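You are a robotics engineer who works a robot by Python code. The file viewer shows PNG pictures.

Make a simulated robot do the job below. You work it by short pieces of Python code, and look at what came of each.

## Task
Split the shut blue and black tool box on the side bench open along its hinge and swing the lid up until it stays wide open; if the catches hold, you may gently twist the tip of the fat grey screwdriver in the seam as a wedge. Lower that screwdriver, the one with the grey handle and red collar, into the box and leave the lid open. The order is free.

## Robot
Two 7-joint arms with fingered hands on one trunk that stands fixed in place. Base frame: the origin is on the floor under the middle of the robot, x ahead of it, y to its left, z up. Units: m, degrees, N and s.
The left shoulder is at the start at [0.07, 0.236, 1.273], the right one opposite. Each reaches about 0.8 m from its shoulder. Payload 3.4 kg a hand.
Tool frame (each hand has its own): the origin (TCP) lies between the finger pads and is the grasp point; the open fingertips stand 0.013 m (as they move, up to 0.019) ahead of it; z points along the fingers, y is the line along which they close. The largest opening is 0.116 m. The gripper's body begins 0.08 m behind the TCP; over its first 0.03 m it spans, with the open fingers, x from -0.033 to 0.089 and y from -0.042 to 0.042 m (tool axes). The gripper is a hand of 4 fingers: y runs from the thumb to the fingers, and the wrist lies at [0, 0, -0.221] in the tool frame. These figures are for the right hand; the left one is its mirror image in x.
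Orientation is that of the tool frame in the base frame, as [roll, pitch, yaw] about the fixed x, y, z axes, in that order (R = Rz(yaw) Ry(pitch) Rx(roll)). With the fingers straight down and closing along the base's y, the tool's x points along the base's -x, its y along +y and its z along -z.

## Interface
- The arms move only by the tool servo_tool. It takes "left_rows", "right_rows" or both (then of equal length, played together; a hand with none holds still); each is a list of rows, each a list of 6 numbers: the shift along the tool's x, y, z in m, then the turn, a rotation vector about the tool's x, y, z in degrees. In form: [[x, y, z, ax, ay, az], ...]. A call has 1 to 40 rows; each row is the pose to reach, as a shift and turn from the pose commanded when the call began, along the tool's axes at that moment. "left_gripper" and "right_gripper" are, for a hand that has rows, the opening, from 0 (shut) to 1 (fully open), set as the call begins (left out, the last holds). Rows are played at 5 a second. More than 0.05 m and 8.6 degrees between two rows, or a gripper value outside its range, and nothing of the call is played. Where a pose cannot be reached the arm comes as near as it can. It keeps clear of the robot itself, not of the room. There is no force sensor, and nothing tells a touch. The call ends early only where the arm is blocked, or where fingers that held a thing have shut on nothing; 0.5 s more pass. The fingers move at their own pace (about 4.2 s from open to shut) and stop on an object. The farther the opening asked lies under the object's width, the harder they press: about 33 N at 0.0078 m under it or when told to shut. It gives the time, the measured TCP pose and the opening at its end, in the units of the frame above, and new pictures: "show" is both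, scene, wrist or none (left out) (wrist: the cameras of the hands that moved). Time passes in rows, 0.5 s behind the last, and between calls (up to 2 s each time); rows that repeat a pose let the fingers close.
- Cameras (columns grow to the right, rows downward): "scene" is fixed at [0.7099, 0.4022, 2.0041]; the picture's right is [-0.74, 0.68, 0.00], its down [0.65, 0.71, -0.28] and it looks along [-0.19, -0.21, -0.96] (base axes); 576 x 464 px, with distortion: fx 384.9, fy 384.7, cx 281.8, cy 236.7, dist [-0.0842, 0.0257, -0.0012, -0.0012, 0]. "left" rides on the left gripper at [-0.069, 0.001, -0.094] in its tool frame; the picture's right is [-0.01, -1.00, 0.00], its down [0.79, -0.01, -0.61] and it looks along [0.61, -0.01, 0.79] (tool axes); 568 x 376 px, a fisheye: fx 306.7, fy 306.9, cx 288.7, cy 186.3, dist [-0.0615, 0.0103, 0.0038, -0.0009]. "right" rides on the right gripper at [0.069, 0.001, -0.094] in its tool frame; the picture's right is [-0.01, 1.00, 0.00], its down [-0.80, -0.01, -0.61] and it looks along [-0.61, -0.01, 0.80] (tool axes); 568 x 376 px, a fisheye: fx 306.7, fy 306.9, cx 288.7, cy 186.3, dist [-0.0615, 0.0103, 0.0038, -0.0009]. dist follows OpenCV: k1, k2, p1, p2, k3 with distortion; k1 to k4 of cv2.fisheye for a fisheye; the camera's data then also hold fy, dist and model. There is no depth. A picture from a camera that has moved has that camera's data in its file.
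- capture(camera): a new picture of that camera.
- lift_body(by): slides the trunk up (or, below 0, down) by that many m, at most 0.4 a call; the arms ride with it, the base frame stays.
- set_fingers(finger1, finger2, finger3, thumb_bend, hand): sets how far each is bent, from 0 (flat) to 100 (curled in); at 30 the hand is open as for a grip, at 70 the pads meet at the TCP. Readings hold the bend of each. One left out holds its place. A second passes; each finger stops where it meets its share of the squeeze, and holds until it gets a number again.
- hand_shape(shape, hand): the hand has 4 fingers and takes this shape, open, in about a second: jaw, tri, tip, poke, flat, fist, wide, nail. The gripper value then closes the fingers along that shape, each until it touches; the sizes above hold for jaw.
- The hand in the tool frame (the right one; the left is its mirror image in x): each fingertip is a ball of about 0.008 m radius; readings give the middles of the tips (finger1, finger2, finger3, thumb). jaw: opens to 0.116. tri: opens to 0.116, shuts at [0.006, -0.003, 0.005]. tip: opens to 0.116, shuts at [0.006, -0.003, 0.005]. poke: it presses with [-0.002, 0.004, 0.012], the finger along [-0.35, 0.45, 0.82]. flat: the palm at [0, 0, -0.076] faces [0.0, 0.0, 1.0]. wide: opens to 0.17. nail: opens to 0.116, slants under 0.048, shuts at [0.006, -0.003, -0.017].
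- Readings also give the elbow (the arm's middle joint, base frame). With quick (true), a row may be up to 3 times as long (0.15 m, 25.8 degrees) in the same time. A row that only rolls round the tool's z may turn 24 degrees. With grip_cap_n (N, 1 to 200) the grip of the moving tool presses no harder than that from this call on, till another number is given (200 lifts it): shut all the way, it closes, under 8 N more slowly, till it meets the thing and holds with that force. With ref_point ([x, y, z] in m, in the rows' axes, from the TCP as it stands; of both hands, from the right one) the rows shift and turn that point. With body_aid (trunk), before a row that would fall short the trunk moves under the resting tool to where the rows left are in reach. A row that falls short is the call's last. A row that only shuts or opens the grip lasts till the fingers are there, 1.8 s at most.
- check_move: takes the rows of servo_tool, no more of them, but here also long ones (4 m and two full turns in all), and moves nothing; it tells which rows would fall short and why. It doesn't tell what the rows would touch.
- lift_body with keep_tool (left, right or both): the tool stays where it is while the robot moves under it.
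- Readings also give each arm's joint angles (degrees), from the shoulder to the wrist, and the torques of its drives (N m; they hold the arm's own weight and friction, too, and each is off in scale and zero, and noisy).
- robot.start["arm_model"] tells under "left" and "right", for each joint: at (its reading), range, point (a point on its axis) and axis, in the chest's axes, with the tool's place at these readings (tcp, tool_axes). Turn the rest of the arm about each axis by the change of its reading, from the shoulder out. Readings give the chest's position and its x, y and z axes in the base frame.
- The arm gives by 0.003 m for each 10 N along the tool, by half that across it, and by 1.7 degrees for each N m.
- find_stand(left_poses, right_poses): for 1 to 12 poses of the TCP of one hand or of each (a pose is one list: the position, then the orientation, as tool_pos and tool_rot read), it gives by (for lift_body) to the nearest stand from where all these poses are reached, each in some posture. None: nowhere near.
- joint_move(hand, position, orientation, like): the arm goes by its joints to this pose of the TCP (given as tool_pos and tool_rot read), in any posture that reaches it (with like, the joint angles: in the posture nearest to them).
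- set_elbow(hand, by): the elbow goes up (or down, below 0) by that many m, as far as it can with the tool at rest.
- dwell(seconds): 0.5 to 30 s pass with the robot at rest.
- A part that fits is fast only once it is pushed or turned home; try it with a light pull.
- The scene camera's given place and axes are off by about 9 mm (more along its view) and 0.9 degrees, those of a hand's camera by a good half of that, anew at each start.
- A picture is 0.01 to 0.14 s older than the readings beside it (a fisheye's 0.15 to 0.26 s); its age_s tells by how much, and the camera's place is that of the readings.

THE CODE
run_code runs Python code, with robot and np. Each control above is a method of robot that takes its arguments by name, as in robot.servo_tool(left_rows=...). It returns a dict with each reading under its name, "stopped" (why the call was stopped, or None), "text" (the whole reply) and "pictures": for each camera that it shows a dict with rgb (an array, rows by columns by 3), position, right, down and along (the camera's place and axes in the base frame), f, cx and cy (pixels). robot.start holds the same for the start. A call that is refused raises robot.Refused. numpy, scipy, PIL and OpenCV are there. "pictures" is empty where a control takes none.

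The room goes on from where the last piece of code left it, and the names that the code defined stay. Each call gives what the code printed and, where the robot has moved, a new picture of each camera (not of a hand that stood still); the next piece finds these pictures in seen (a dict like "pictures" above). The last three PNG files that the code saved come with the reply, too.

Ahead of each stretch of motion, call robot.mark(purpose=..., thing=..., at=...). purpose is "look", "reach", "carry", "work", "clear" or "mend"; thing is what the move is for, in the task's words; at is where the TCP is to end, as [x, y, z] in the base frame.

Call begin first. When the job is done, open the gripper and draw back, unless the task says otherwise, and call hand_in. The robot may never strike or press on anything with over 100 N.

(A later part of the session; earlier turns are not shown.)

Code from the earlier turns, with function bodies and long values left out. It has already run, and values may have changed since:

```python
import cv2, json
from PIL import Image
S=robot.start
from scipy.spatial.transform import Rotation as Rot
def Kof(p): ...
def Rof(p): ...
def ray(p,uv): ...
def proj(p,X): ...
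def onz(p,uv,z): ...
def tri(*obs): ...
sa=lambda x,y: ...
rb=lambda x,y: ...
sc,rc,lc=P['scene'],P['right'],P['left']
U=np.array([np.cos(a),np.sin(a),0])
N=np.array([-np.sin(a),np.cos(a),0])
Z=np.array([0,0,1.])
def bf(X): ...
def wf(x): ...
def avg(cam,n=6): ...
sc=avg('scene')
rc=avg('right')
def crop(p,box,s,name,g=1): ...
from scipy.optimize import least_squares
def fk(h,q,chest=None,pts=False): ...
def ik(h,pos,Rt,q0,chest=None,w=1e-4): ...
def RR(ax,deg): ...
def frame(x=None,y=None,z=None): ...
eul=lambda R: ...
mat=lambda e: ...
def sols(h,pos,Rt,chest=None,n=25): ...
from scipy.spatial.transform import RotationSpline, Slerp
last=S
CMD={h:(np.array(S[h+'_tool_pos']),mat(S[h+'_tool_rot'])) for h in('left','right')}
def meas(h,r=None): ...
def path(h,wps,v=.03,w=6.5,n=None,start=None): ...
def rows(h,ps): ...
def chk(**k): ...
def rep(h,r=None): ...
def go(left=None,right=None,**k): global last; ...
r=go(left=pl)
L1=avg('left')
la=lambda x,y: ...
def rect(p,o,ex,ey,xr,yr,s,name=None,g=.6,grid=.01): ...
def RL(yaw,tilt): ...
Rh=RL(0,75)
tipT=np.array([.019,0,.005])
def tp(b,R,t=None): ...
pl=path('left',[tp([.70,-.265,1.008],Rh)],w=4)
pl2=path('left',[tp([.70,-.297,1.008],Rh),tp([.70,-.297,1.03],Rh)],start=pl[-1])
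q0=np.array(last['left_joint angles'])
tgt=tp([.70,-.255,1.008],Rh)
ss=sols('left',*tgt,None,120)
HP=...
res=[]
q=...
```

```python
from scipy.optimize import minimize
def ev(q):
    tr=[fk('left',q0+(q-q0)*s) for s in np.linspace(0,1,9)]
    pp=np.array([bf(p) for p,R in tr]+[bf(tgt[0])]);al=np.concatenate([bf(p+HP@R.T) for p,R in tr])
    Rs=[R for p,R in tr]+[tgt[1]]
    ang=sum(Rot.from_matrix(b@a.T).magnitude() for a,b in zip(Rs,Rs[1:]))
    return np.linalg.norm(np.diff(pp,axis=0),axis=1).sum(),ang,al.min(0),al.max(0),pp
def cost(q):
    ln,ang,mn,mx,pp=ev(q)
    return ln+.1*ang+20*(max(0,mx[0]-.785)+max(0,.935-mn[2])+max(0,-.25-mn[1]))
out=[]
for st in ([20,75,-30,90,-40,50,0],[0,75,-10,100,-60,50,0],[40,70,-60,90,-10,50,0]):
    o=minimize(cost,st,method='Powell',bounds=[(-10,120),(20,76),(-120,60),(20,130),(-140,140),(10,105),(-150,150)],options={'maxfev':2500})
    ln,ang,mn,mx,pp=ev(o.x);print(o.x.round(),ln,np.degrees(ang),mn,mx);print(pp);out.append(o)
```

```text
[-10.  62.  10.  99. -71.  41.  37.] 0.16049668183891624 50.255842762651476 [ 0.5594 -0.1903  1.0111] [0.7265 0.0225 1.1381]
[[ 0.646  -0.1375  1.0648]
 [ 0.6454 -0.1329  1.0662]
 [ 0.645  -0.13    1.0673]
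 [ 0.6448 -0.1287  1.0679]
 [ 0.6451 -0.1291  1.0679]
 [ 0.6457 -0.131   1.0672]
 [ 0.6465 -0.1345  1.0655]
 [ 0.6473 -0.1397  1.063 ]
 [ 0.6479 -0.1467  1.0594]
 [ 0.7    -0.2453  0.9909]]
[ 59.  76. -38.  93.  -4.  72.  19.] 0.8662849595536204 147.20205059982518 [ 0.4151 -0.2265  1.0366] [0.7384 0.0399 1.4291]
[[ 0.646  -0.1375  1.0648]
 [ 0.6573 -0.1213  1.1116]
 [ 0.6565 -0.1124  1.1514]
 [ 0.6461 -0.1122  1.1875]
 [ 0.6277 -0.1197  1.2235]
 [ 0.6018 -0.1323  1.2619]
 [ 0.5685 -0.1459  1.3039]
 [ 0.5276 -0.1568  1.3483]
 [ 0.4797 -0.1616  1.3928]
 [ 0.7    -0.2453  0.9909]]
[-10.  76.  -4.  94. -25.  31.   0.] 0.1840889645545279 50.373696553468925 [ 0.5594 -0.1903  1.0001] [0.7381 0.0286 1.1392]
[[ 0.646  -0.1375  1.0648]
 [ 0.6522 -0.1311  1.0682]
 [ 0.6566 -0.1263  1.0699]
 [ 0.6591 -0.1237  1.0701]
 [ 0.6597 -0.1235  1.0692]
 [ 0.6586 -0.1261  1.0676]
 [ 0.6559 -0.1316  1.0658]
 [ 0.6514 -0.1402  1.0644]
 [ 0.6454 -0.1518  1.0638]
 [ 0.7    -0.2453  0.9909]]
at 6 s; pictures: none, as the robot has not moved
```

```python
qt=out[0].x; pt,Rt=fk('left',qt)
pt=pt+meas('left')[0]-fk('left',q0)[0]
print(bf(Rt.T),bf(fk('left',qt,None,True)[2][[3,5]]))
tgt=tp([.703,-.262,1.008],Rh)
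robot.mark(purpose='reach',thing='the lip of the tool box lid',at=tgt[0].tolist())
last=robot.joint_move(hand='left',position=pt.tolist(),orientation=eul(Rt).tolist(),like=qt.tolist())
CMD['left']=(pt,mat(eul(Rt)));rep('left');print(last['stopped'])
pl=path('left',[tgt],v=.015,w=4)
t=robot.check_move(left_rows=rows('left',pl))['text'];print(t)
if t.startswith('every row'):
    go(left=pl,left_gripper=.1)
    L2=avg('left');print(last['left_fingertips'])
    crop(L2,(120,60,460,340),3.5,'a.png',.6)
```

```text
[[ 0.0502 -0.4102  0.9106]
 [-0.9894 -0.1446 -0.0107]
 [ 0.1361 -0.9004 -0.4132]] [[0.4046 0.2706 1.1486]
 [0.6178 0.0527 1.1508]]
left bf [ 0.6509 -0.1494  1.0551] err [-0.0007 -0.0002  0.0002] roterr [-0.  -0.1 -0.1] gap 0.1157 bend [30.0, 30.0, 30.0, 30.0] 
 q [-9.6, 63.1, 8.9, 98.4, -69.9, 39.8, 36.3] tq [6.4, 8.85, 6.81, 2.05, 0.51, -0.52, -0.01] chest 1.2729
None
every row is in reach
left fingertips at the last pose, as now bent (base frame): [[0.617, 0.297, 0.971], [0.625, 0.29, 1.008], [0.714, 0.387, 1.008], [0.707, 0.394, 0.971]]
left bf [ 0.7017 -0.2516  0.9907] err [-0.0013  0.0007 -0.0002] roterr [-0.1  0.2  0.1] gap 0.0118 bend [66.0, 67.0, 67.0, 66.0] 
 q [33.3, 36.7, -12.0, 50.1, -66.9, 57.1, 3.0] tq [10.98, 6.36, 3.45, 4.13, 0.67, -0.06, 0.05] chest 1.2729
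t 11.4 stopped None
[[-0.0189, 0.0141, 0.0042], [0.0188, 0.0122, 0.0051], [0.0195, -0.013, 0.0048], [-0.0196, -0.013, 0.0042]]
at 11 s; pictures: scene, left, a.png
```

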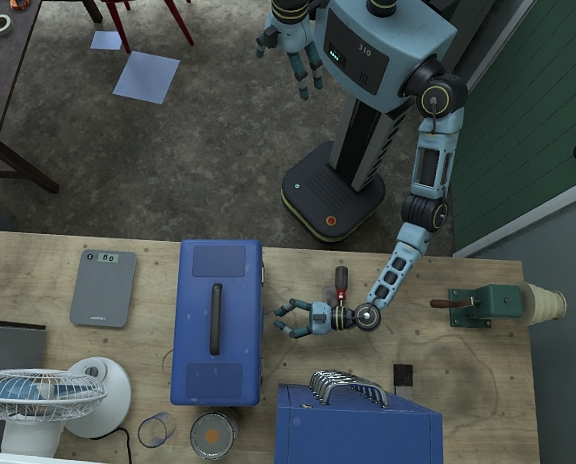

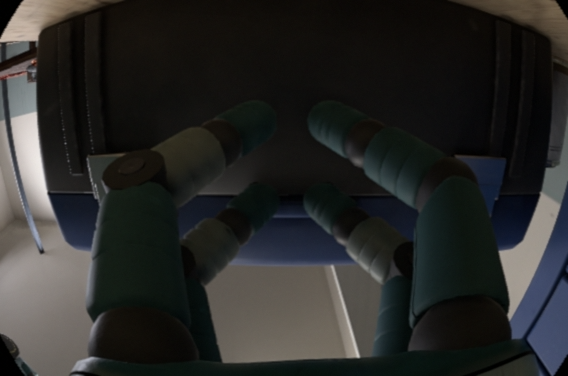

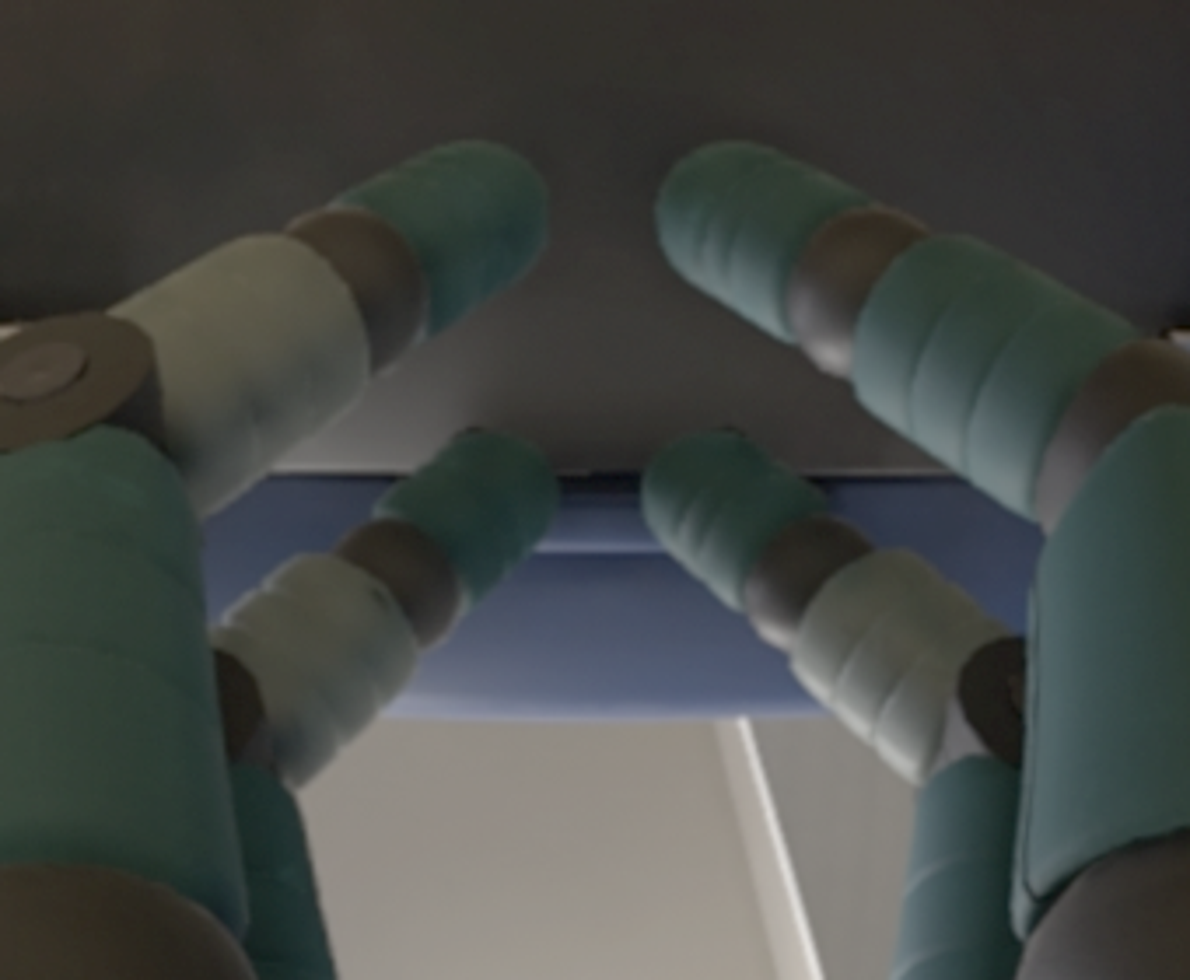

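```python
rL1=r; rL2=last
S2=avg('scene')
def tips(h,r=None):
    r=r or last;p,R=meas(h,r);return p+np.array(r[h+'_fingertips'])@R.T
def over(p,box,s,name,pts=(),rad=.008,g=.6,lines=()):
    im=Image.fromarray((255*(p['rgb']/255.)**g).astype(np.uint8)).crop(box);im=np.array(im.resize((int(im.width*s),int(im.height*s)),Image.BICUBIC))
    f=lambda X:(proj(p,X)+.5-box[:2])*s
    for X in pts:
        d=X-p['position'];d/=np.linalg.norm(d);e=np.cross(d,[1,.3,.2]);e/=np.linalg.norm(e);e2=np.cross(d,e)
        c=f([X+rad*(e*np.cos(t)+e2*np.sin(t)) for t in np.linspace(0,6.283,30)])
        cv2.polylines(im,[c.round().astype(np.int32)],True,(255,0,0),1)
    for l in lines:
        l=np.array(l);l=np.concatenate([np.linspace(a,b,10) for a,b in zip(l,l[1:])])
        cv2.polylines(im,[f(l).round().astype(np.int32)],False,(255,255,0),1)
    Image.fromarray(im).save(name)
over(L2,(220,85,370,240),6,'a.png',tips('left'))
over(S2,(240,260,330,360),9,'b.png',tips('left'))
a1=rect(L1,N*-.305,U,Z,(.48,.94),(.88,1.10),2500,None,.5,.02);a2=rect(L2,N*-.305,U,Z,(.48,.94),(.88,1.10),2500,None,.5,.02)
Image.fromarray(np.vstack([a1,a2])).save('c.png')
print(bf(L2['position']))
```

```text
[ 0.7015 -0.1446  0.9488]
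at 11 s; pictures: a.png, b.png, c.png
```

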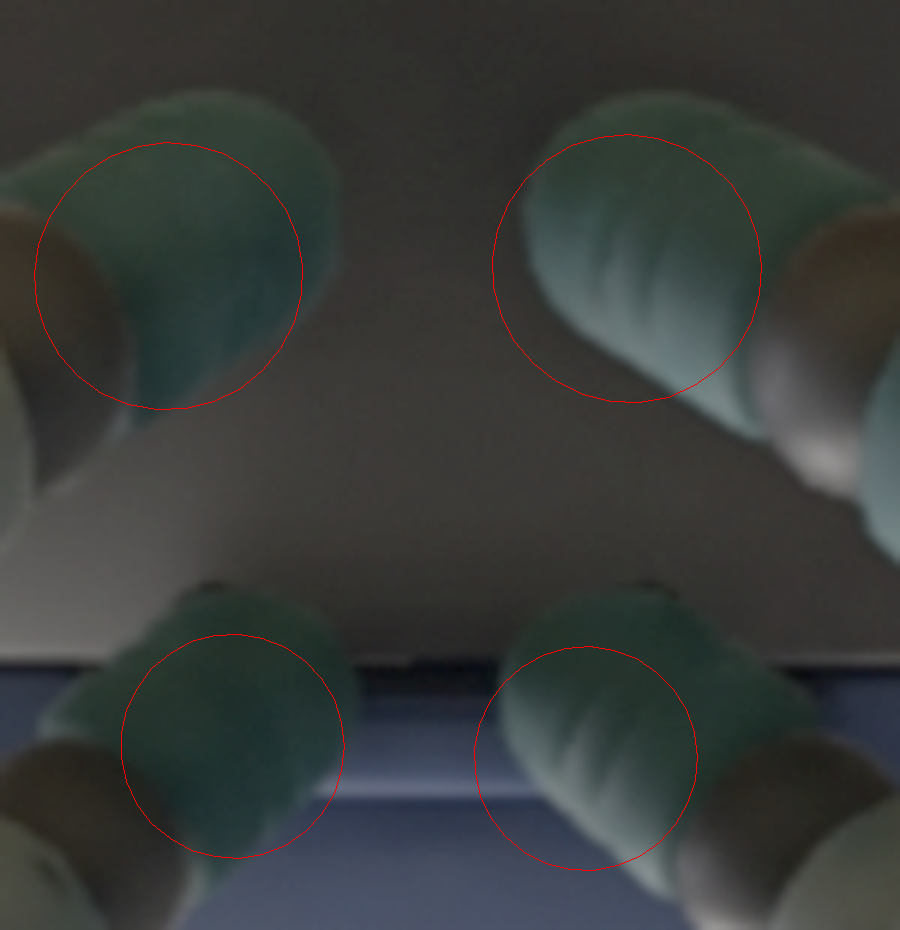

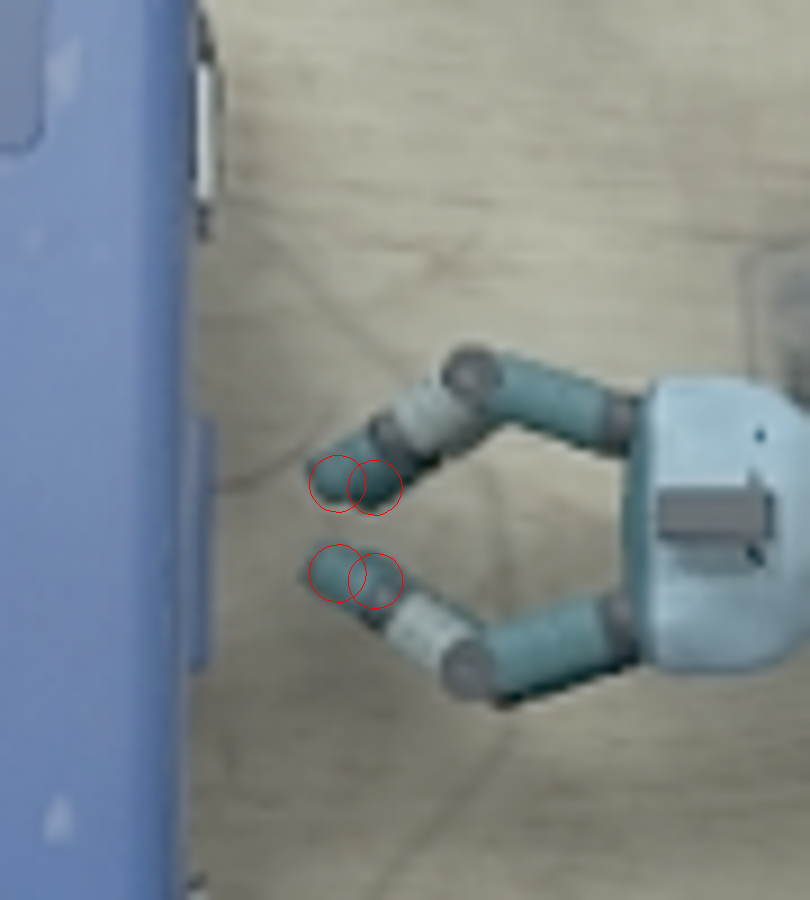

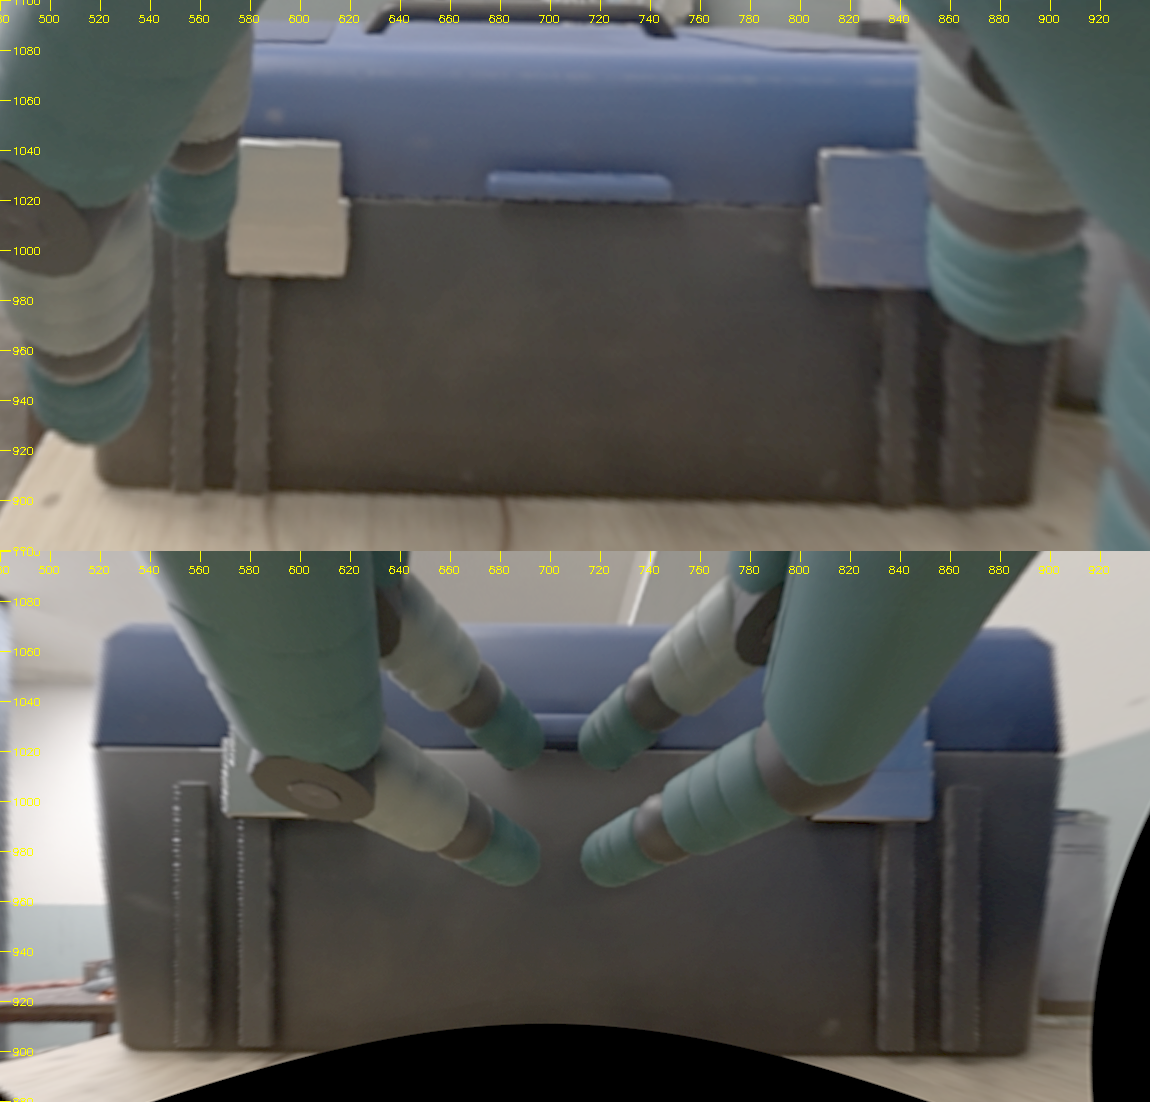

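```python
w1=tp([.707,-.2945,1.010],Rh);w2=tp([.707,-.2955,1.029],Rh)
robot.mark(purpose='work',thing='the lid of the tool box, a light lift by its lip',at=w2[0].tolist())
pl=path('left',[w1],v=.008)+path('left',[w2],v=.003,start=w1)
go(left=pl);print(last['left_fingertips'],bf(tips('left')))
L3=avg('left');S3=avg('scene');R3=avg('right');rL3=last
a1=rect(L3,N*-.305,U,Z,(.48,.94),(.88,1.10),2500,'a.png',.5,.02)
Image.fromarray(np.hstack([rc['rgb'][120:290,280:430],R3['rgb'][120:290,280:430]])).resize((1200,680),Image.BICUBIC).save('b.png')
over(S3,(160,230,330,420),5,'c.png',tips('left'))
```

```text
left bf [ 0.7066 -0.285   1.0106] err [-0.0004  0.0008 -0.0013] roterr [0.1 0.2 0.1] gap 0.0119 bend [66.0, 66.0, 65.0, 66.0] 
 q [40.0, 34.3, -15.6, 46.6, -69.3, 55.7, 5.6] tq [14.3, 4.52, 4.28, 5.79, 1.45, -0.17, 0.06] chest 1.2724
t 14.7 stopped None
[[-0.0189, 0.0141, 0.0042], [0.0184, 0.0143, 0.004], [0.0183, -0.0157, 0.0049], [-0.0196, -0.013, 0.0042]] [[ 0.6924 -0.2841  0.9913]
 [ 0.6923 -0.2937  1.0274]
 [ 0.7223 -0.2944  1.0269]
 [ 0.7195 -0.2839  0.9905]]
at 15 s; pictures: scene, left, a.png, b.png, c.png
```

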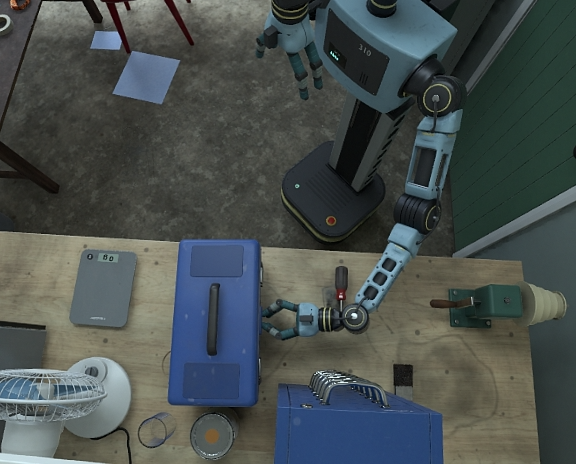

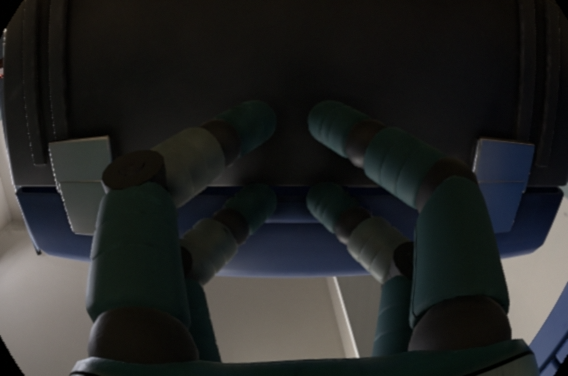

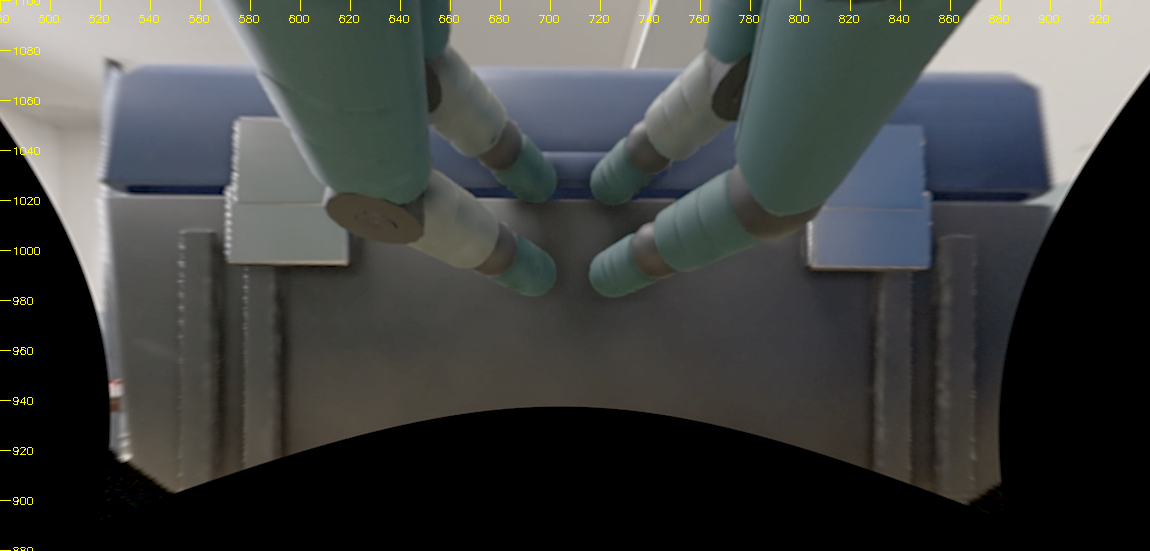

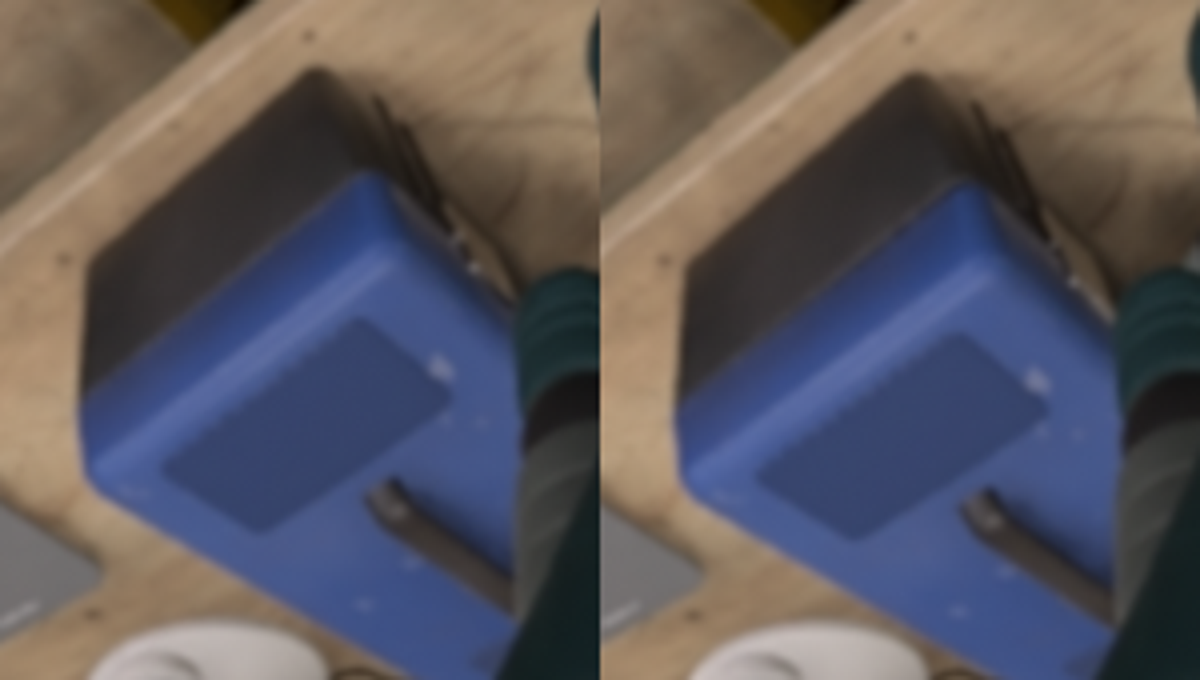

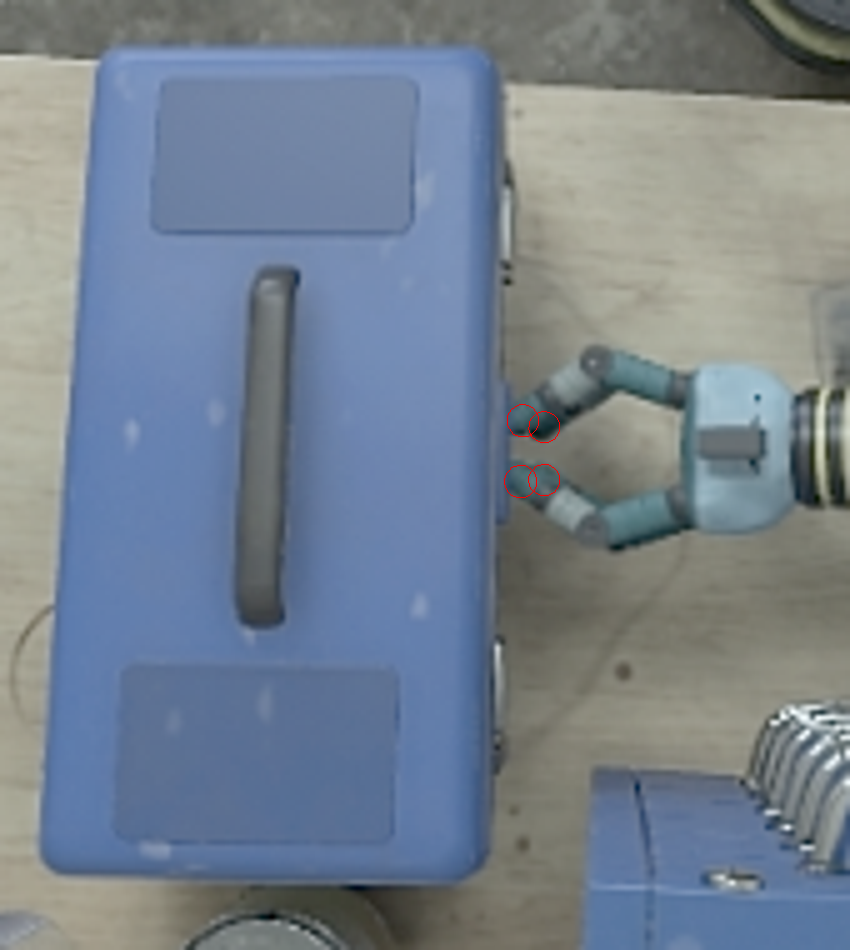

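```python
L3=avg('left',16)
crop(L3,(200,170,390,245),6,'a.png',.45)
Image.fromarray(np.hstack([(255*(L3['rgb'][130:260,0:130]/255.)**.45).astype(np.uint8),(255*(L3['rgb'][130:260,438:568]/255.)**.45).astype(np.uint8)])).resize((1170,585),Image.BICUBIC).save('b.png')
def onn(p,uv,n):
    o,d=ray(p,uv);return bf(o+d*(n-o@N)/(d@N))
for nm,p,cols in(('L2',L2,[(284,300),(205,220),(365,380)]),('L3',L3,[(284,300),(215,230),(362,375)])):
    for v in range(183,228):
        print(nm,v,onn(p,(292,v),-.305)[2].round(4),[p['rgb'][v,a:b].mean(0).round().astype(int).tolist() for a,b in cols])
```

```text
L2 183 1.0131 [[17, 16, 14], [51, 51, 48], [28, 31, 29]]
L2 184 1.0137 [[16, 16, 14], [53, 53, 51], [25, 26, 25]]
L2 185 1.0143 [[16, 15, 14], [56, 56, 54], [22, 22, 21]]
L2 186 1.0149 [[15, 14, 13], [59, 58, 56], [22, 21, 20]]
L2 187 1.0155 [[14, 14, 13], [60, 59, 57], [22, 21, 20]]
L2 188 1.0161 [[14, 13, 12], [61, 60, 58], [22, 21, 20]]
L2 189 1.0167 [[13, 12, 12], [63, 61, 60], [23, 21, 20]]
L2 190 1.0173 [[13, 12, 12], [64, 62, 61], [22, 21, 20]]
L2 191 1.018 [[12, 12, 12], [66, 65, 63], [22, 21, 19]]
L2 192 1.0186 [[12, 12, 12], [73, 71, 70], [23, 21, 20]]
L2 193 1.0192 [[12, 12, 12], [77, 76, 74], [27, 25, 24]]
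L2 194 1.0198 [[10, 10, 11], [52, 51, 51], [36, 34, 34]]
L2 195 1.0205 [[6, 6, 7], [24, 24, 27], [25, 25, 25]]
L2 196 1.0211 [[2, 2, 4], [11, 13, 18], [8, 9, 11]]
L2 197 1.0217 [[2, 3, 4], [14, 17, 25], [4, 6, 11]]
L2 198 1.0223 [[3, 4, 5], [19, 22, 31], [10, 12, 19]]
L2 199 1.023 [[4, 4, 6], [20, 24, 33], [14, 17, 26]]
L2 200 1.0236 [[4, 6, 9], [20, 24, 34], [16, 20, 29]]
L2 201 1.0243 [[8, 10, 14], [20, 24, 34], [16, 20, 30]]
L2 202 1.0249 [[9, 11, 17], [20, 24, 34], [16, 20, 30]]
L2 203 1.0255 [[9, 11, 18], [21, 25, 35], [16, 20, 31]]
L2 204 1.0262 [[9, 12, 20], [21, 25, 36], [16, 21, 31]]
L2 205 1.0268 [[12, 16, 25], [21, 25, 36], [17, 21, 32]]
L2 206 1.0275 [[16, 20, 30], [21, 25, 36], [17, 21, 32]]
L2 207 1.0281 [[18, 22, 33], [20, 25, 36], [16, 21, 32]]
L2 208 1.0288 [[19, 24, 36], [20, 25, 36], [16, 21, 31]]
L2 209 1.0294 [[20, 25, 38], [20, 25, 36], [16, 20, 31]]
L2 210 1.0301 [[22, 27, 41], [19, 24, 36], [16, 20, 31]]
L2 211 1.0307 [[24, 30, 45], [20, 25, 36], [16, 20, 30]]
L2 212 1.0314 [[26, 32, 49], [20, 25, 35], [16, 20, 29]]
L2 213 1.0321 [[29, 36, 53], [21, 25, 35], [16, 20, 28]]
L2 214 1.0327 [[35, 42, 61], [21, 25, 34], [16, 19, 26]]
L2 215 1.0334 [[44, 52, 73], [21, 24, 32], [16, 18, 24]]
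L2 216 1.0341 [[51, 58, 78], [21, 24, 31], [18, 19, 22]]
L2 217 1.0347 [[37, 43, 62], [23, 25, 29], [21, 21, 21]]
L2 218 1.0354 [[17, 22, 38], [29, 29, 29], [23, 23, 19]]
L2 219 1.0361 [[13, 18, 32], [32, 32, 28], [24, 25, 19]]
L2 220 1.0368 [[15, 20, 34], [34, 33, 27], [25, 26, 20]]
L2 221 1.0375 [[16, 21, 35], [34, 33, 26], [25, 26, 20]]
L2 222 1.0382 [[17, 22, 36], [34, 33, 25], [25, 26, 20]]
L2 223 1.0388 [[18, 24, 38], [34, 33, 25], [25, 27, 20]]
L2 224 1.0395 [[20, 25, 39], [33, 33, 25], [26, 27, 21]]
L2 225 1.0402 [[22, 27, 42], [33, 33, 25], [26, 28, 21]]
L2 226 1.0409 [[24, 29, 44], [33, 33, 25], [27, 28, 22]]
L2 227 1.0416 [[26, 32, 47], [33, 33, 25], [28, 29, 23]]
L3 183 1.0191 [[14, 14, 12], [57, 56, 54], [17, 16, 15]]
L3 184 1.0196 [[19, 18, 17], [64, 63, 61], [23, 22, 21]]
L3 185 1.02 [[22, 22, 22], [68, 67, 66], [31, 30, 30]]
L3 186 1.0205 [[12, 12, 14], [37, 36, 37], [30, 29, 31]]
L3 187 1.021 [[4, 4, 10], [7, 8, 12], [18, 18, 22]]
L3 188 1.0215 [[3, 4, 11], [2, 4, 10], [5, 6, 12]]
L3 189 1.022 [[3, 4, 11], [3, 5, 12], [3, 4, 12]]
L3 190 1.0225 [[3, 4, 11], [3, 5, 13], [3, 5, 13]]
L3 191 1.023 [[3, 5, 12], [3, 5, 13], [3, 5, 13]]
L3 192 1.0235 [[3, 4, 11], [3, 5, 13], [3, 5, 13]]
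L3 193 1.024 [[3, 4, 11], [3, 5, 13], [3, 5, 13]]
L3 194 1.0245 [[3, 4, 10], [4, 7, 13], [3, 5, 13]]
L3 195 1.025 [[4, 5, 11], [8, 10, 16], [6, 8, 14]]
L3 196 1.0255 [[6, 7, 12], [11, 12, 18], [8, 10, 16]]
L3 197 1.026 [[6, 7, 12], [11, 13, 18], [8, 11, 16]]
L3 198 1.0265 [[6, 7, 11], [11, 14, 19], [9, 11, 17]]
L3 199 1.027 [[5, 7, 12], [12, 15, 20], [9, 12, 18]]
L3 200 1.0275 [[5, 7, 12], [13, 16, 21], [9, 12, 19]]
L3 201 1.028 [[5, 7, 12], [13, 17, 21], [9, 12, 20]]
L3 202 1.0285 [[6, 8, 14], [13, 17, 20], [9, 12, 20]]
L3 203 1.029 [[7, 10, 17], [13, 17, 20], [9, 12, 20]]
L3 204 1.0295 [[8, 11, 18], [12, 16, 19], [8, 12, 20]]
L3 205 1.03 [[8, 12, 19], [13, 17, 20], [8, 11, 19]]
L3 206 1.0306 [[8, 13, 20], [13, 17, 20], [8, 11, 18]]
L3 207 1.0311 [[9, 14, 22], [14, 17, 19], [8, 11, 18]]
L3 208 1.0316 [[11, 15, 24], [14, 15, 18], [9, 11, 18]]
L3 209 1.0321 [[12, 17, 26], [13, 14, 15], [10, 11, 17]]
L3 210 1.0326 [[14, 18, 28], [12, 12, 13], [11, 12, 16]]
L3 211 1.0332 [[15, 20, 30], [13, 13, 12], [11, 12, 15]]
L3 212 1.0337 [[17, 22, 32], [13, 12, 11], [11, 12, 15]]
L3 213 1.0342 [[18, 24, 36], [13, 12, 10], [12, 12, 14]]
L3 214 1.0347 [[21, 27, 39], [13, 11, 9], [11, 11, 13]]
L3 215 1.0353 [[23, 30, 44], [12, 11, 8], [12, 12, 12]]
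L3 216 1.0358 [[25, 32, 48], [12, 10, 8], [13, 13, 12]]
L3 217 1.0363 [[28, 35, 52], [12, 11, 8], [14, 14, 12]]
L3 218 1.0369 [[32, 39, 57], [12, 11, 8], [16, 16, 13]]
L3 219 1.0374 [[39, 46, 66], [12, 11, 8], [18, 19, 15]]
L3 220 1.038 [[46, 54, 73], [13, 12, 9], [20, 23, 17]]
L3 221 1.0385 [[49, 55, 74], [14, 13, 10], [22, 25, 19]]
L3 222 1.0391 [[41, 47, 63], [16, 15, 12], [24, 27, 21]]
L3 223 1.0396 [[21, 26, 39], [17, 17, 13], [24, 27, 21]]
L3 224 1.0402 [[13, 17, 29], [18, 18, 14], [25, 28, 22]]
L3 225 1.0407 [[15, 19, 31], [19, 20, 15], [26, 29, 22]]
L3 226 1.0413 [[16, 21, 33], [20, 20, 16], [27, 30, 23]]
L3 227 1.0418 [[18, 22, 34], [20, 21, 16], [28, 30, 24]]
at 15 s; pictures: a.png, b.png
```

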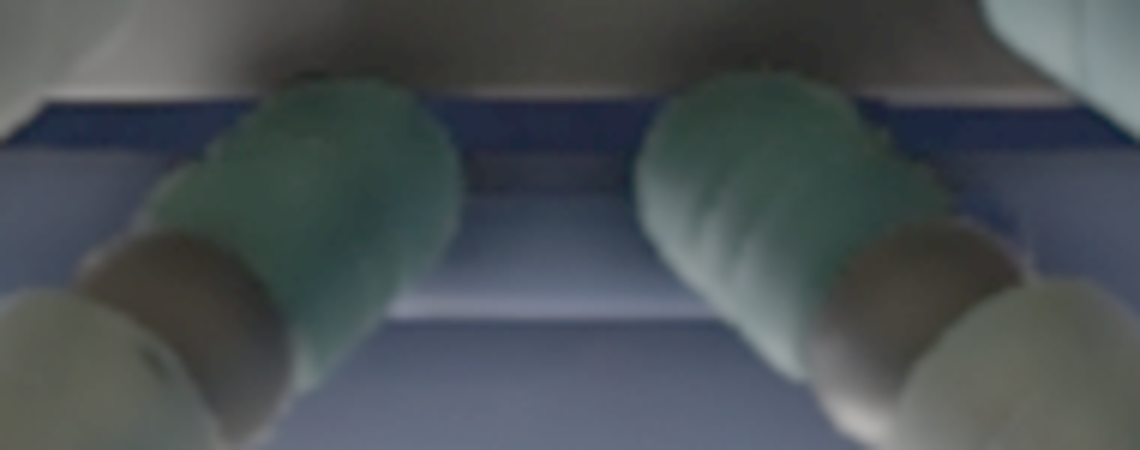

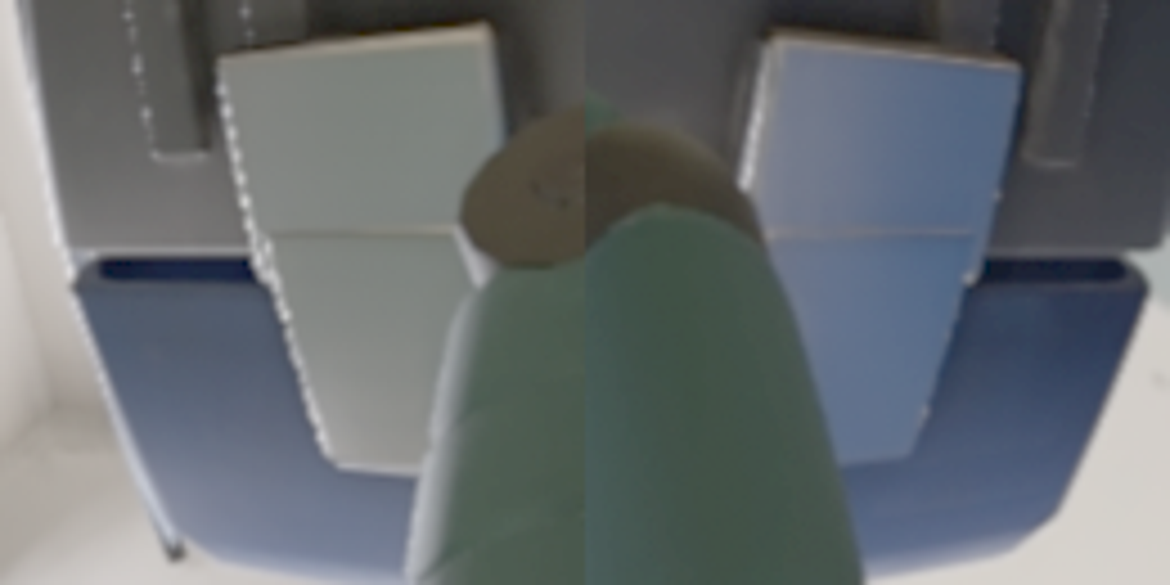

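```python
Ds=RR(Z,-2.8)@U
tl=np.radians(8)
Rg=frame(x=Ds,z=-Z*np.cos(tl)+Ds*np.sin(tl))
pg=wf([.580,-.0793,.918])
w1=tp([.707,-.293,1.012],Rh); w2=tp([.705,-.268,1.016],Rh)
pre=(pg-Rg[:,2]*.065,Rg)
mid=(wf([.655,-.175,1.02]),Slerp([0,1],Rot.from_matrix([Rh,Rg]))(.42).as_matrix())
pa=path('left',[w1],v=.004);pb=path('left',[w2,mid,pre],v=.015,w=6.5,start=w1)
print(len(pa),len(pb));t=robot.check_move(left_rows=rows('left',pa+pb))['text'];print(t)
print(min(bf(p+HP@R.T)[:,2].min() for p,R in pb))
if t.startswith('every row'):
    robot.mark(purpose='reach',thing='the fat grey screwdriver',at=pre[0].tolist())
    # fingers keep their place till they are out from under the lip
    al=pa+pb;k=len(pa)+3
    go(left=al[:k]); go(left=al[k:],left_gripper=.56)
    L4=avg('left');S4=avg('scene');rL4=last
    crop(L4,(180,40,400,300),4,'a.png',.7)
```

```text
6 22
every row is in reach
left fingertips at the last pose, as now bent (base frame): [[0.442, 0.343, 0.976], [0.469, 0.37, 0.981], [0.449, 0.391, 0.98], [0.423, 0.363, 0.976]]
0.9299479311937463
left bf [ 0.7061 -0.2665  0.9958] err [-0.0006 -0.0006 -0.0017] roterr [ 0.1 -0.1 -0.1] gap 0.0129 bend [66.0, 66.0, 66.0, 66.0] 
 q [37.4, 35.5, -14.1, 46.7, -67.5, 57.3, 2.5] tq [12.2, 5.68, 3.71, 3.69, 0.81, 0.07, -0.03] chest 1.2724
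t 17.0 stopped None
left bf [ 0.5698 -0.08    0.9814] err [-0.0012 -0.0011 -0.001 ] roterr [0.1 0.2 0. ] gap 0.0645 bend [48.0, 48.0, 48.0, 48.0] 
 q [26.8, 65.0, -28.9, 111.4, -118.6, 96.1, 165.2] tq [8.34, 6.01, 5.84, 1.18, -0.13, 0.06, 0.04] chest 1.2741
t 21.0 stopped None
at 21 s; pictures: scene, left, a.png
```

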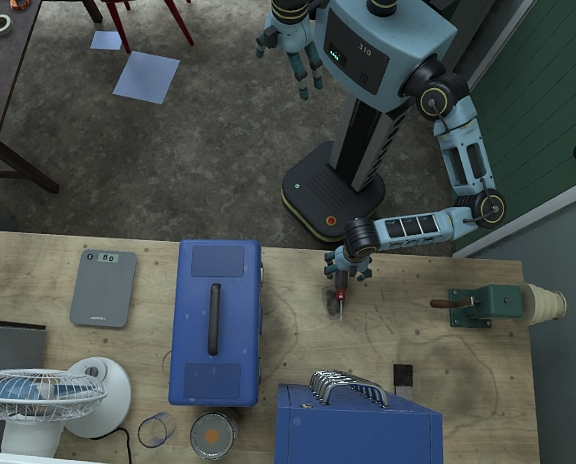

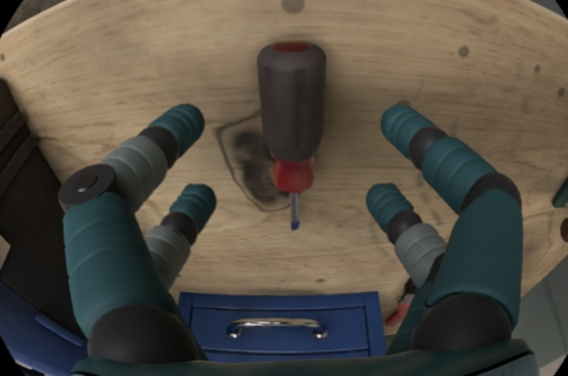

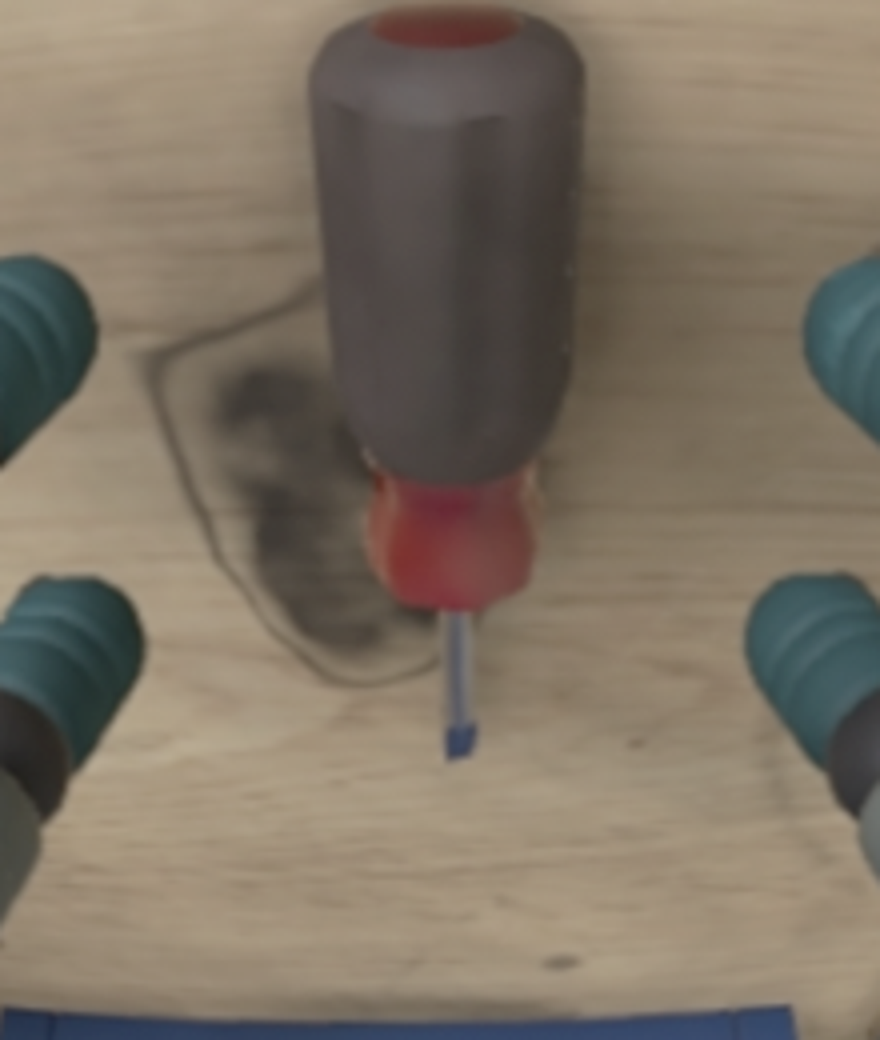

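```python
def blob(p,uv,r=5):
    g=p['rgb'].astype(float).mean(2);u,v=np.round(uv).astype(int)
    for it in range(2):
        w=g[max(0,v-r):v+r+1,u-r:u+r+1];bg=np.percentile(w,70);m=np.clip(bg-w-(bg-w.min())*.4,0,None)
        yy,xx=np.mgrid[max(0,v-r):v+r+1,u-r:u+r+1];c=np.array([(m*xx).sum(),(m*yy).sum()])/m.sum();u,v=np.round(c).astype(int)
    return c
views={'L0':(lc,S),'L1':(L1,rL1),'L2':(L2,rL2),'L4':(L4,rL4)}
kn={'k1':[('S',blob(sc,sa(861,186),3)),('L4',blob(L4,(292,5),13)),('R',blob(rc,rb(641,77),4))],
'k2':[('S',blob(sc,sa(970,292),3)),('L4',blob(L4,(463,51),8)),('R',blob(rc,rb(784,98),4))],
'k3':[('S',blob(sc,sa(901,680),3)),('L4',blob(L4,(320,280),6)),('R',blob(rc,rb(870,410),4))],
'k4':[('S',blob(sc,sa(1026,225),3)),('L4',blob(L4,(538,69),6))],
'k5':[('S',blob(sc,sa(606,650),3)),('L1',blob(L1,la(1022,130),5))],
'k6':[('S',blob(sc,sa(656,512),3)),('L1',blob(L1,(358,59),6))]}
kn['k1'].pop(1)
def fromrect(p,x,y): return proj(p,wf([.48+x/2500,-.305,1.10-y/2500]))[0]
ot={'c1':[('L1',fromrect(L1,227,274)),('L2',fromrect(L2,226,817-551))],
'c2':[('L1',fromrect(L1,814,286)),('L2',fromrect(L2,813,820-551))]}
ft=[('L2',0,(220+208/6-.5,85+222/6-.5)),('L2',3,(220+659/6-.5,85+222/6-.5)),('L2',1,(220+246/6-.5,85+700/6-.5)),('L2',2,(220+612/6-.5,85+700/6-.5))]
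def adjL(p,r,x,h='left'):
    R=meas(h,r)[1];q=dict(p);q['position']=p['position']+R@x[:3];M=Rof(p)@Rot.from_rotvec(x[3:6]).as_matrix();q['right'],q['down'],q['along']=M.T;return q
def adjS(p,x):
    q=dict(p);q['position']=p['position']+x[:3];M=Rof(p)@Rot.from_rotvec(x[3:6]).as_matrix();q['right'],q['down'],q['along']=M.T;return q
def resid(x):
    cams={k:adjL(p,r,x[:6]) for k,(p,r) in views.items()};cams['S']=adjS(sc,x[6:12]);cams['R']=adjL(rc,S,x[12:18],'right')
    e=[x[:3]/.003,x[3:6]/.006,x[6:9]/.007,x[9:12]/.01,x[12:15]/.003,x[15:18]/.006];i=19
    for k,o in kn.items():
        X=np.r_[x[i:i+2],x[18]];i+=2
        for c,uv in o:e.append((proj(cams[c],X)[0]-uv)/(.4 if c=='S' else 1.))
    for k,o in ot.items():
        X=x[i:i+3];i+=3
        for c,uv in o:e.append((proj(cams[c],X)[0]-uv)/1.2)
    for c,j,uv in ft:e.append((proj(cams[c],tips('left',views[c][1])[j])[0]-uv)/2)
    for j,uv in((1,(240+335/9-.5,260+477/9-.5)),(2,(240+334/9-.5,260+568/9-.5))):e.append((proj(cams['S'],tips('left',rL2)[j])[0]-uv)/.6)
    return np.concatenate(e)
x0=np.r_[np.zeros(18),.896,np.concatenate([onz(sc,o[0][1],.896)[:2] for o in kn.values()]),np.concatenate([tri(*[(views[c][0],uv) for c,uv in o])[0] for o in ot.values()])]
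o=least_squares(resid,x0,x_scale=.01);XC=o.x;print(XC[:19],np.round(resid(XC),1));print(np.sqrt(np.diag(np.linalg.inv(o.jac.T@o.jac)))[:19])
cL=lambda p,r:adjL(p,r,XC[:6]);cS=lambda p:adjS(p,XC[6:12]);cR=lambda p,r:adjL(p,r,XC[12:18],'right')
print(bf(XC[-6:].reshape(2,3)))
l4=lambda x,y:(180+x/4-.5,40+y/4-.5);C4=cL(L4,rL4)
for n,a_,b in[('tip',(859,456),(460,758)),('butt',(862,208),(446,27))]:
    X,e=tri((cS(sc),sa(*a_)),(C4,l4(*b)));print(n,bf(X),e)
rect(C4,Z*.916,-N,U,(.03,.13),(.53,.72),5000,'a.png',.7)
crop(L4,(280,205,310,235),25,'b.png',.8)
```

```text
[ 0.0043  0.002   0.0092 -0.0444  0.0008 -0.0354  0.0509  0.0161  0.0606  0.0503  0.0244 -0.0231  0.0146 -0.0059 -0.0032  0.0158  0.0095 -0.0065
  0.9118] [  1.4   0.7   3.1  -7.4   0.1  -5.9   7.3   2.3   8.7   5.    2.4  -2.3   4.9  -2.   -1.1   2.6   1.6  -1.1  -0.6   0.7   0.1  -1.5  -1.4 -17.1
  -2.3  10.4  -1.7  -7.9  -0.3  -4.3   1.8   6.1   2.    7.9  10.2  10.9  -5.4  -8.6  -2.3  -2.9   3.6  -0.2  -3.9   1.1   0.4  -4.4  -0.6  -0.8
   0.7   0.3  -1.2   0.    0.7   0.2  -1.4  -2.4   3.2  -1.5  -0.4   0.2   0.8   2.4  -1.3   9.   -1.3   7.8]
[0.0008 0.0006 0.0011 0.0048 0.0043 0.0047 0.0053 0.0056 0.0054 0.0049 0.0048 0.0049 0.0025 0.0026 0.0028 0.0045 0.0038 0.0048 0.0018]
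[[ 0.5747 -0.3041  1.0046]
 [ 0.7973 -0.3049  0.9952]]
tip [ 0.6845 -0.0765  0.9292] [0.0054, 0.0054]
butt [ 0.528  -0.077   0.9736] [0.005, 0.005]
at 21 s; pictures: a.png, b.png
```

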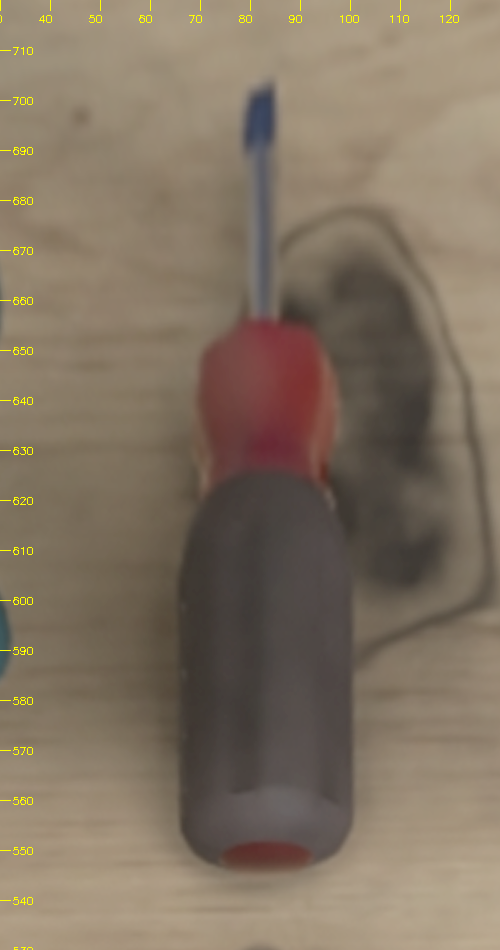

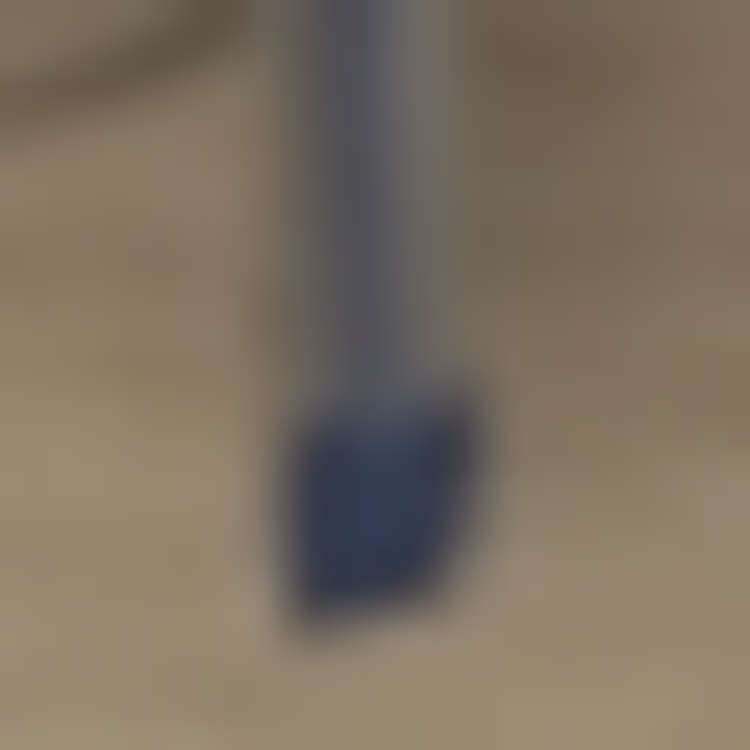

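```python
for k,o in kn.items(): print(k,proj(L4,onz(sc,o[0][1],.896)))
kn['k4'][1]=kn['k2'].pop(1)
o=least_squares(resid,x0,x_scale=.01);XC=o.x;print(XC[:19],np.round(resid(XC),1));print(np.sqrt(np.diag(np.linalg.inv(o.jac.T@o.jac)))[:19])
print(bf(XC[-6:].reshape(2,3)));C4=cL(L4,rL4)
for n,a_,b in[('tip',(859,456),(460,758)),('butt',(862,208),(446,27))]:
    X,e=tri((cS(sc),sa(*a_)),(C4,l4(*b)));print(n,bf(X),e)
print('seam',onn(cL(L2,rL2),(292,195.5),-.303),onn(cL(L1,rL1),la(450,530),-.303))
rect(C4,Z*(XC[18]+.0175),-N,U,(.03,.13),(.53,.72),5000,'a.png',.7)
S4=avg('scene');R4=avg('right')
Image.fromarray(np.hstack([rc['rgb'][120:290,280:430],R4['rgb'][120:290,280:430]])).resize((1200,680),Image.BICUBIC).save('b.png')
crop(L4,(0,230,140,376),6,'c.png',.5)
```

```text
k1 [[296.5395  17.4099]]
k2 [[399.0467 119.8654]]
k3 [[309.0366 288.874 ]]
k4 [[460.5088  67.31  ]]
k5 [[172.234  276.3517]]
k6 [[171.9809 240.81  ]]
[ 0.0007  0.0018 -0.0046 -0.0011 -0.0026  0.0012  0.004   0.002   0.0055  0.004  -0.0026 -0.0249  0.0027 -0.0017 -0.0004  0.0027  0.0018 -0.0024
  0.8955] [ 0.2  0.6 -1.5 -0.2 -0.4  0.2  0.6  0.3  0.8  0.4 -0.3 -2.5  0.9 -0.6 -0.1  0.5  0.3 -0.4 -0.   0.5 -0.7 -0.8 -0.2  0.4 -0.3 -0.9  2.  -1.4 -2.1
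  2.4  1.1  1.4  0.7 -0.5 -0.5  0.2 -1.2 -0.2  0.7 -1.6 -1.1 -0.1  0.4 -1.1 -0.3 -0.4  0.3  0.2  1.3 -0.1 -0.7 -0.2  0.1  0.7 -0.5  0.1  1.6 -0.4
 -0.1  0.6 -0.   1.2 -0.2  0.8]
[0.0009 0.0007 0.0013 0.005  0.0043 0.0047 0.0052 0.0055 0.0053 0.0051 0.005  0.0052 0.0026 0.0026 0.0028 0.0045 0.0038 0.0049 0.0021]
[[ 0.568  -0.3012  0.9957]
 [ 0.7997 -0.2968  0.9934]]
tip [ 0.6982 -0.0835  0.9147] [0.0003, 0.0003]
butt [ 0.5404 -0.0801  0.9181] [0.0005, 0.0005]
seam [ 0.7027 -0.303   1.0239] [ 0.6521 -0.303   1.0252]
at 21 s; pictures: a.png, b.png, c.png
```

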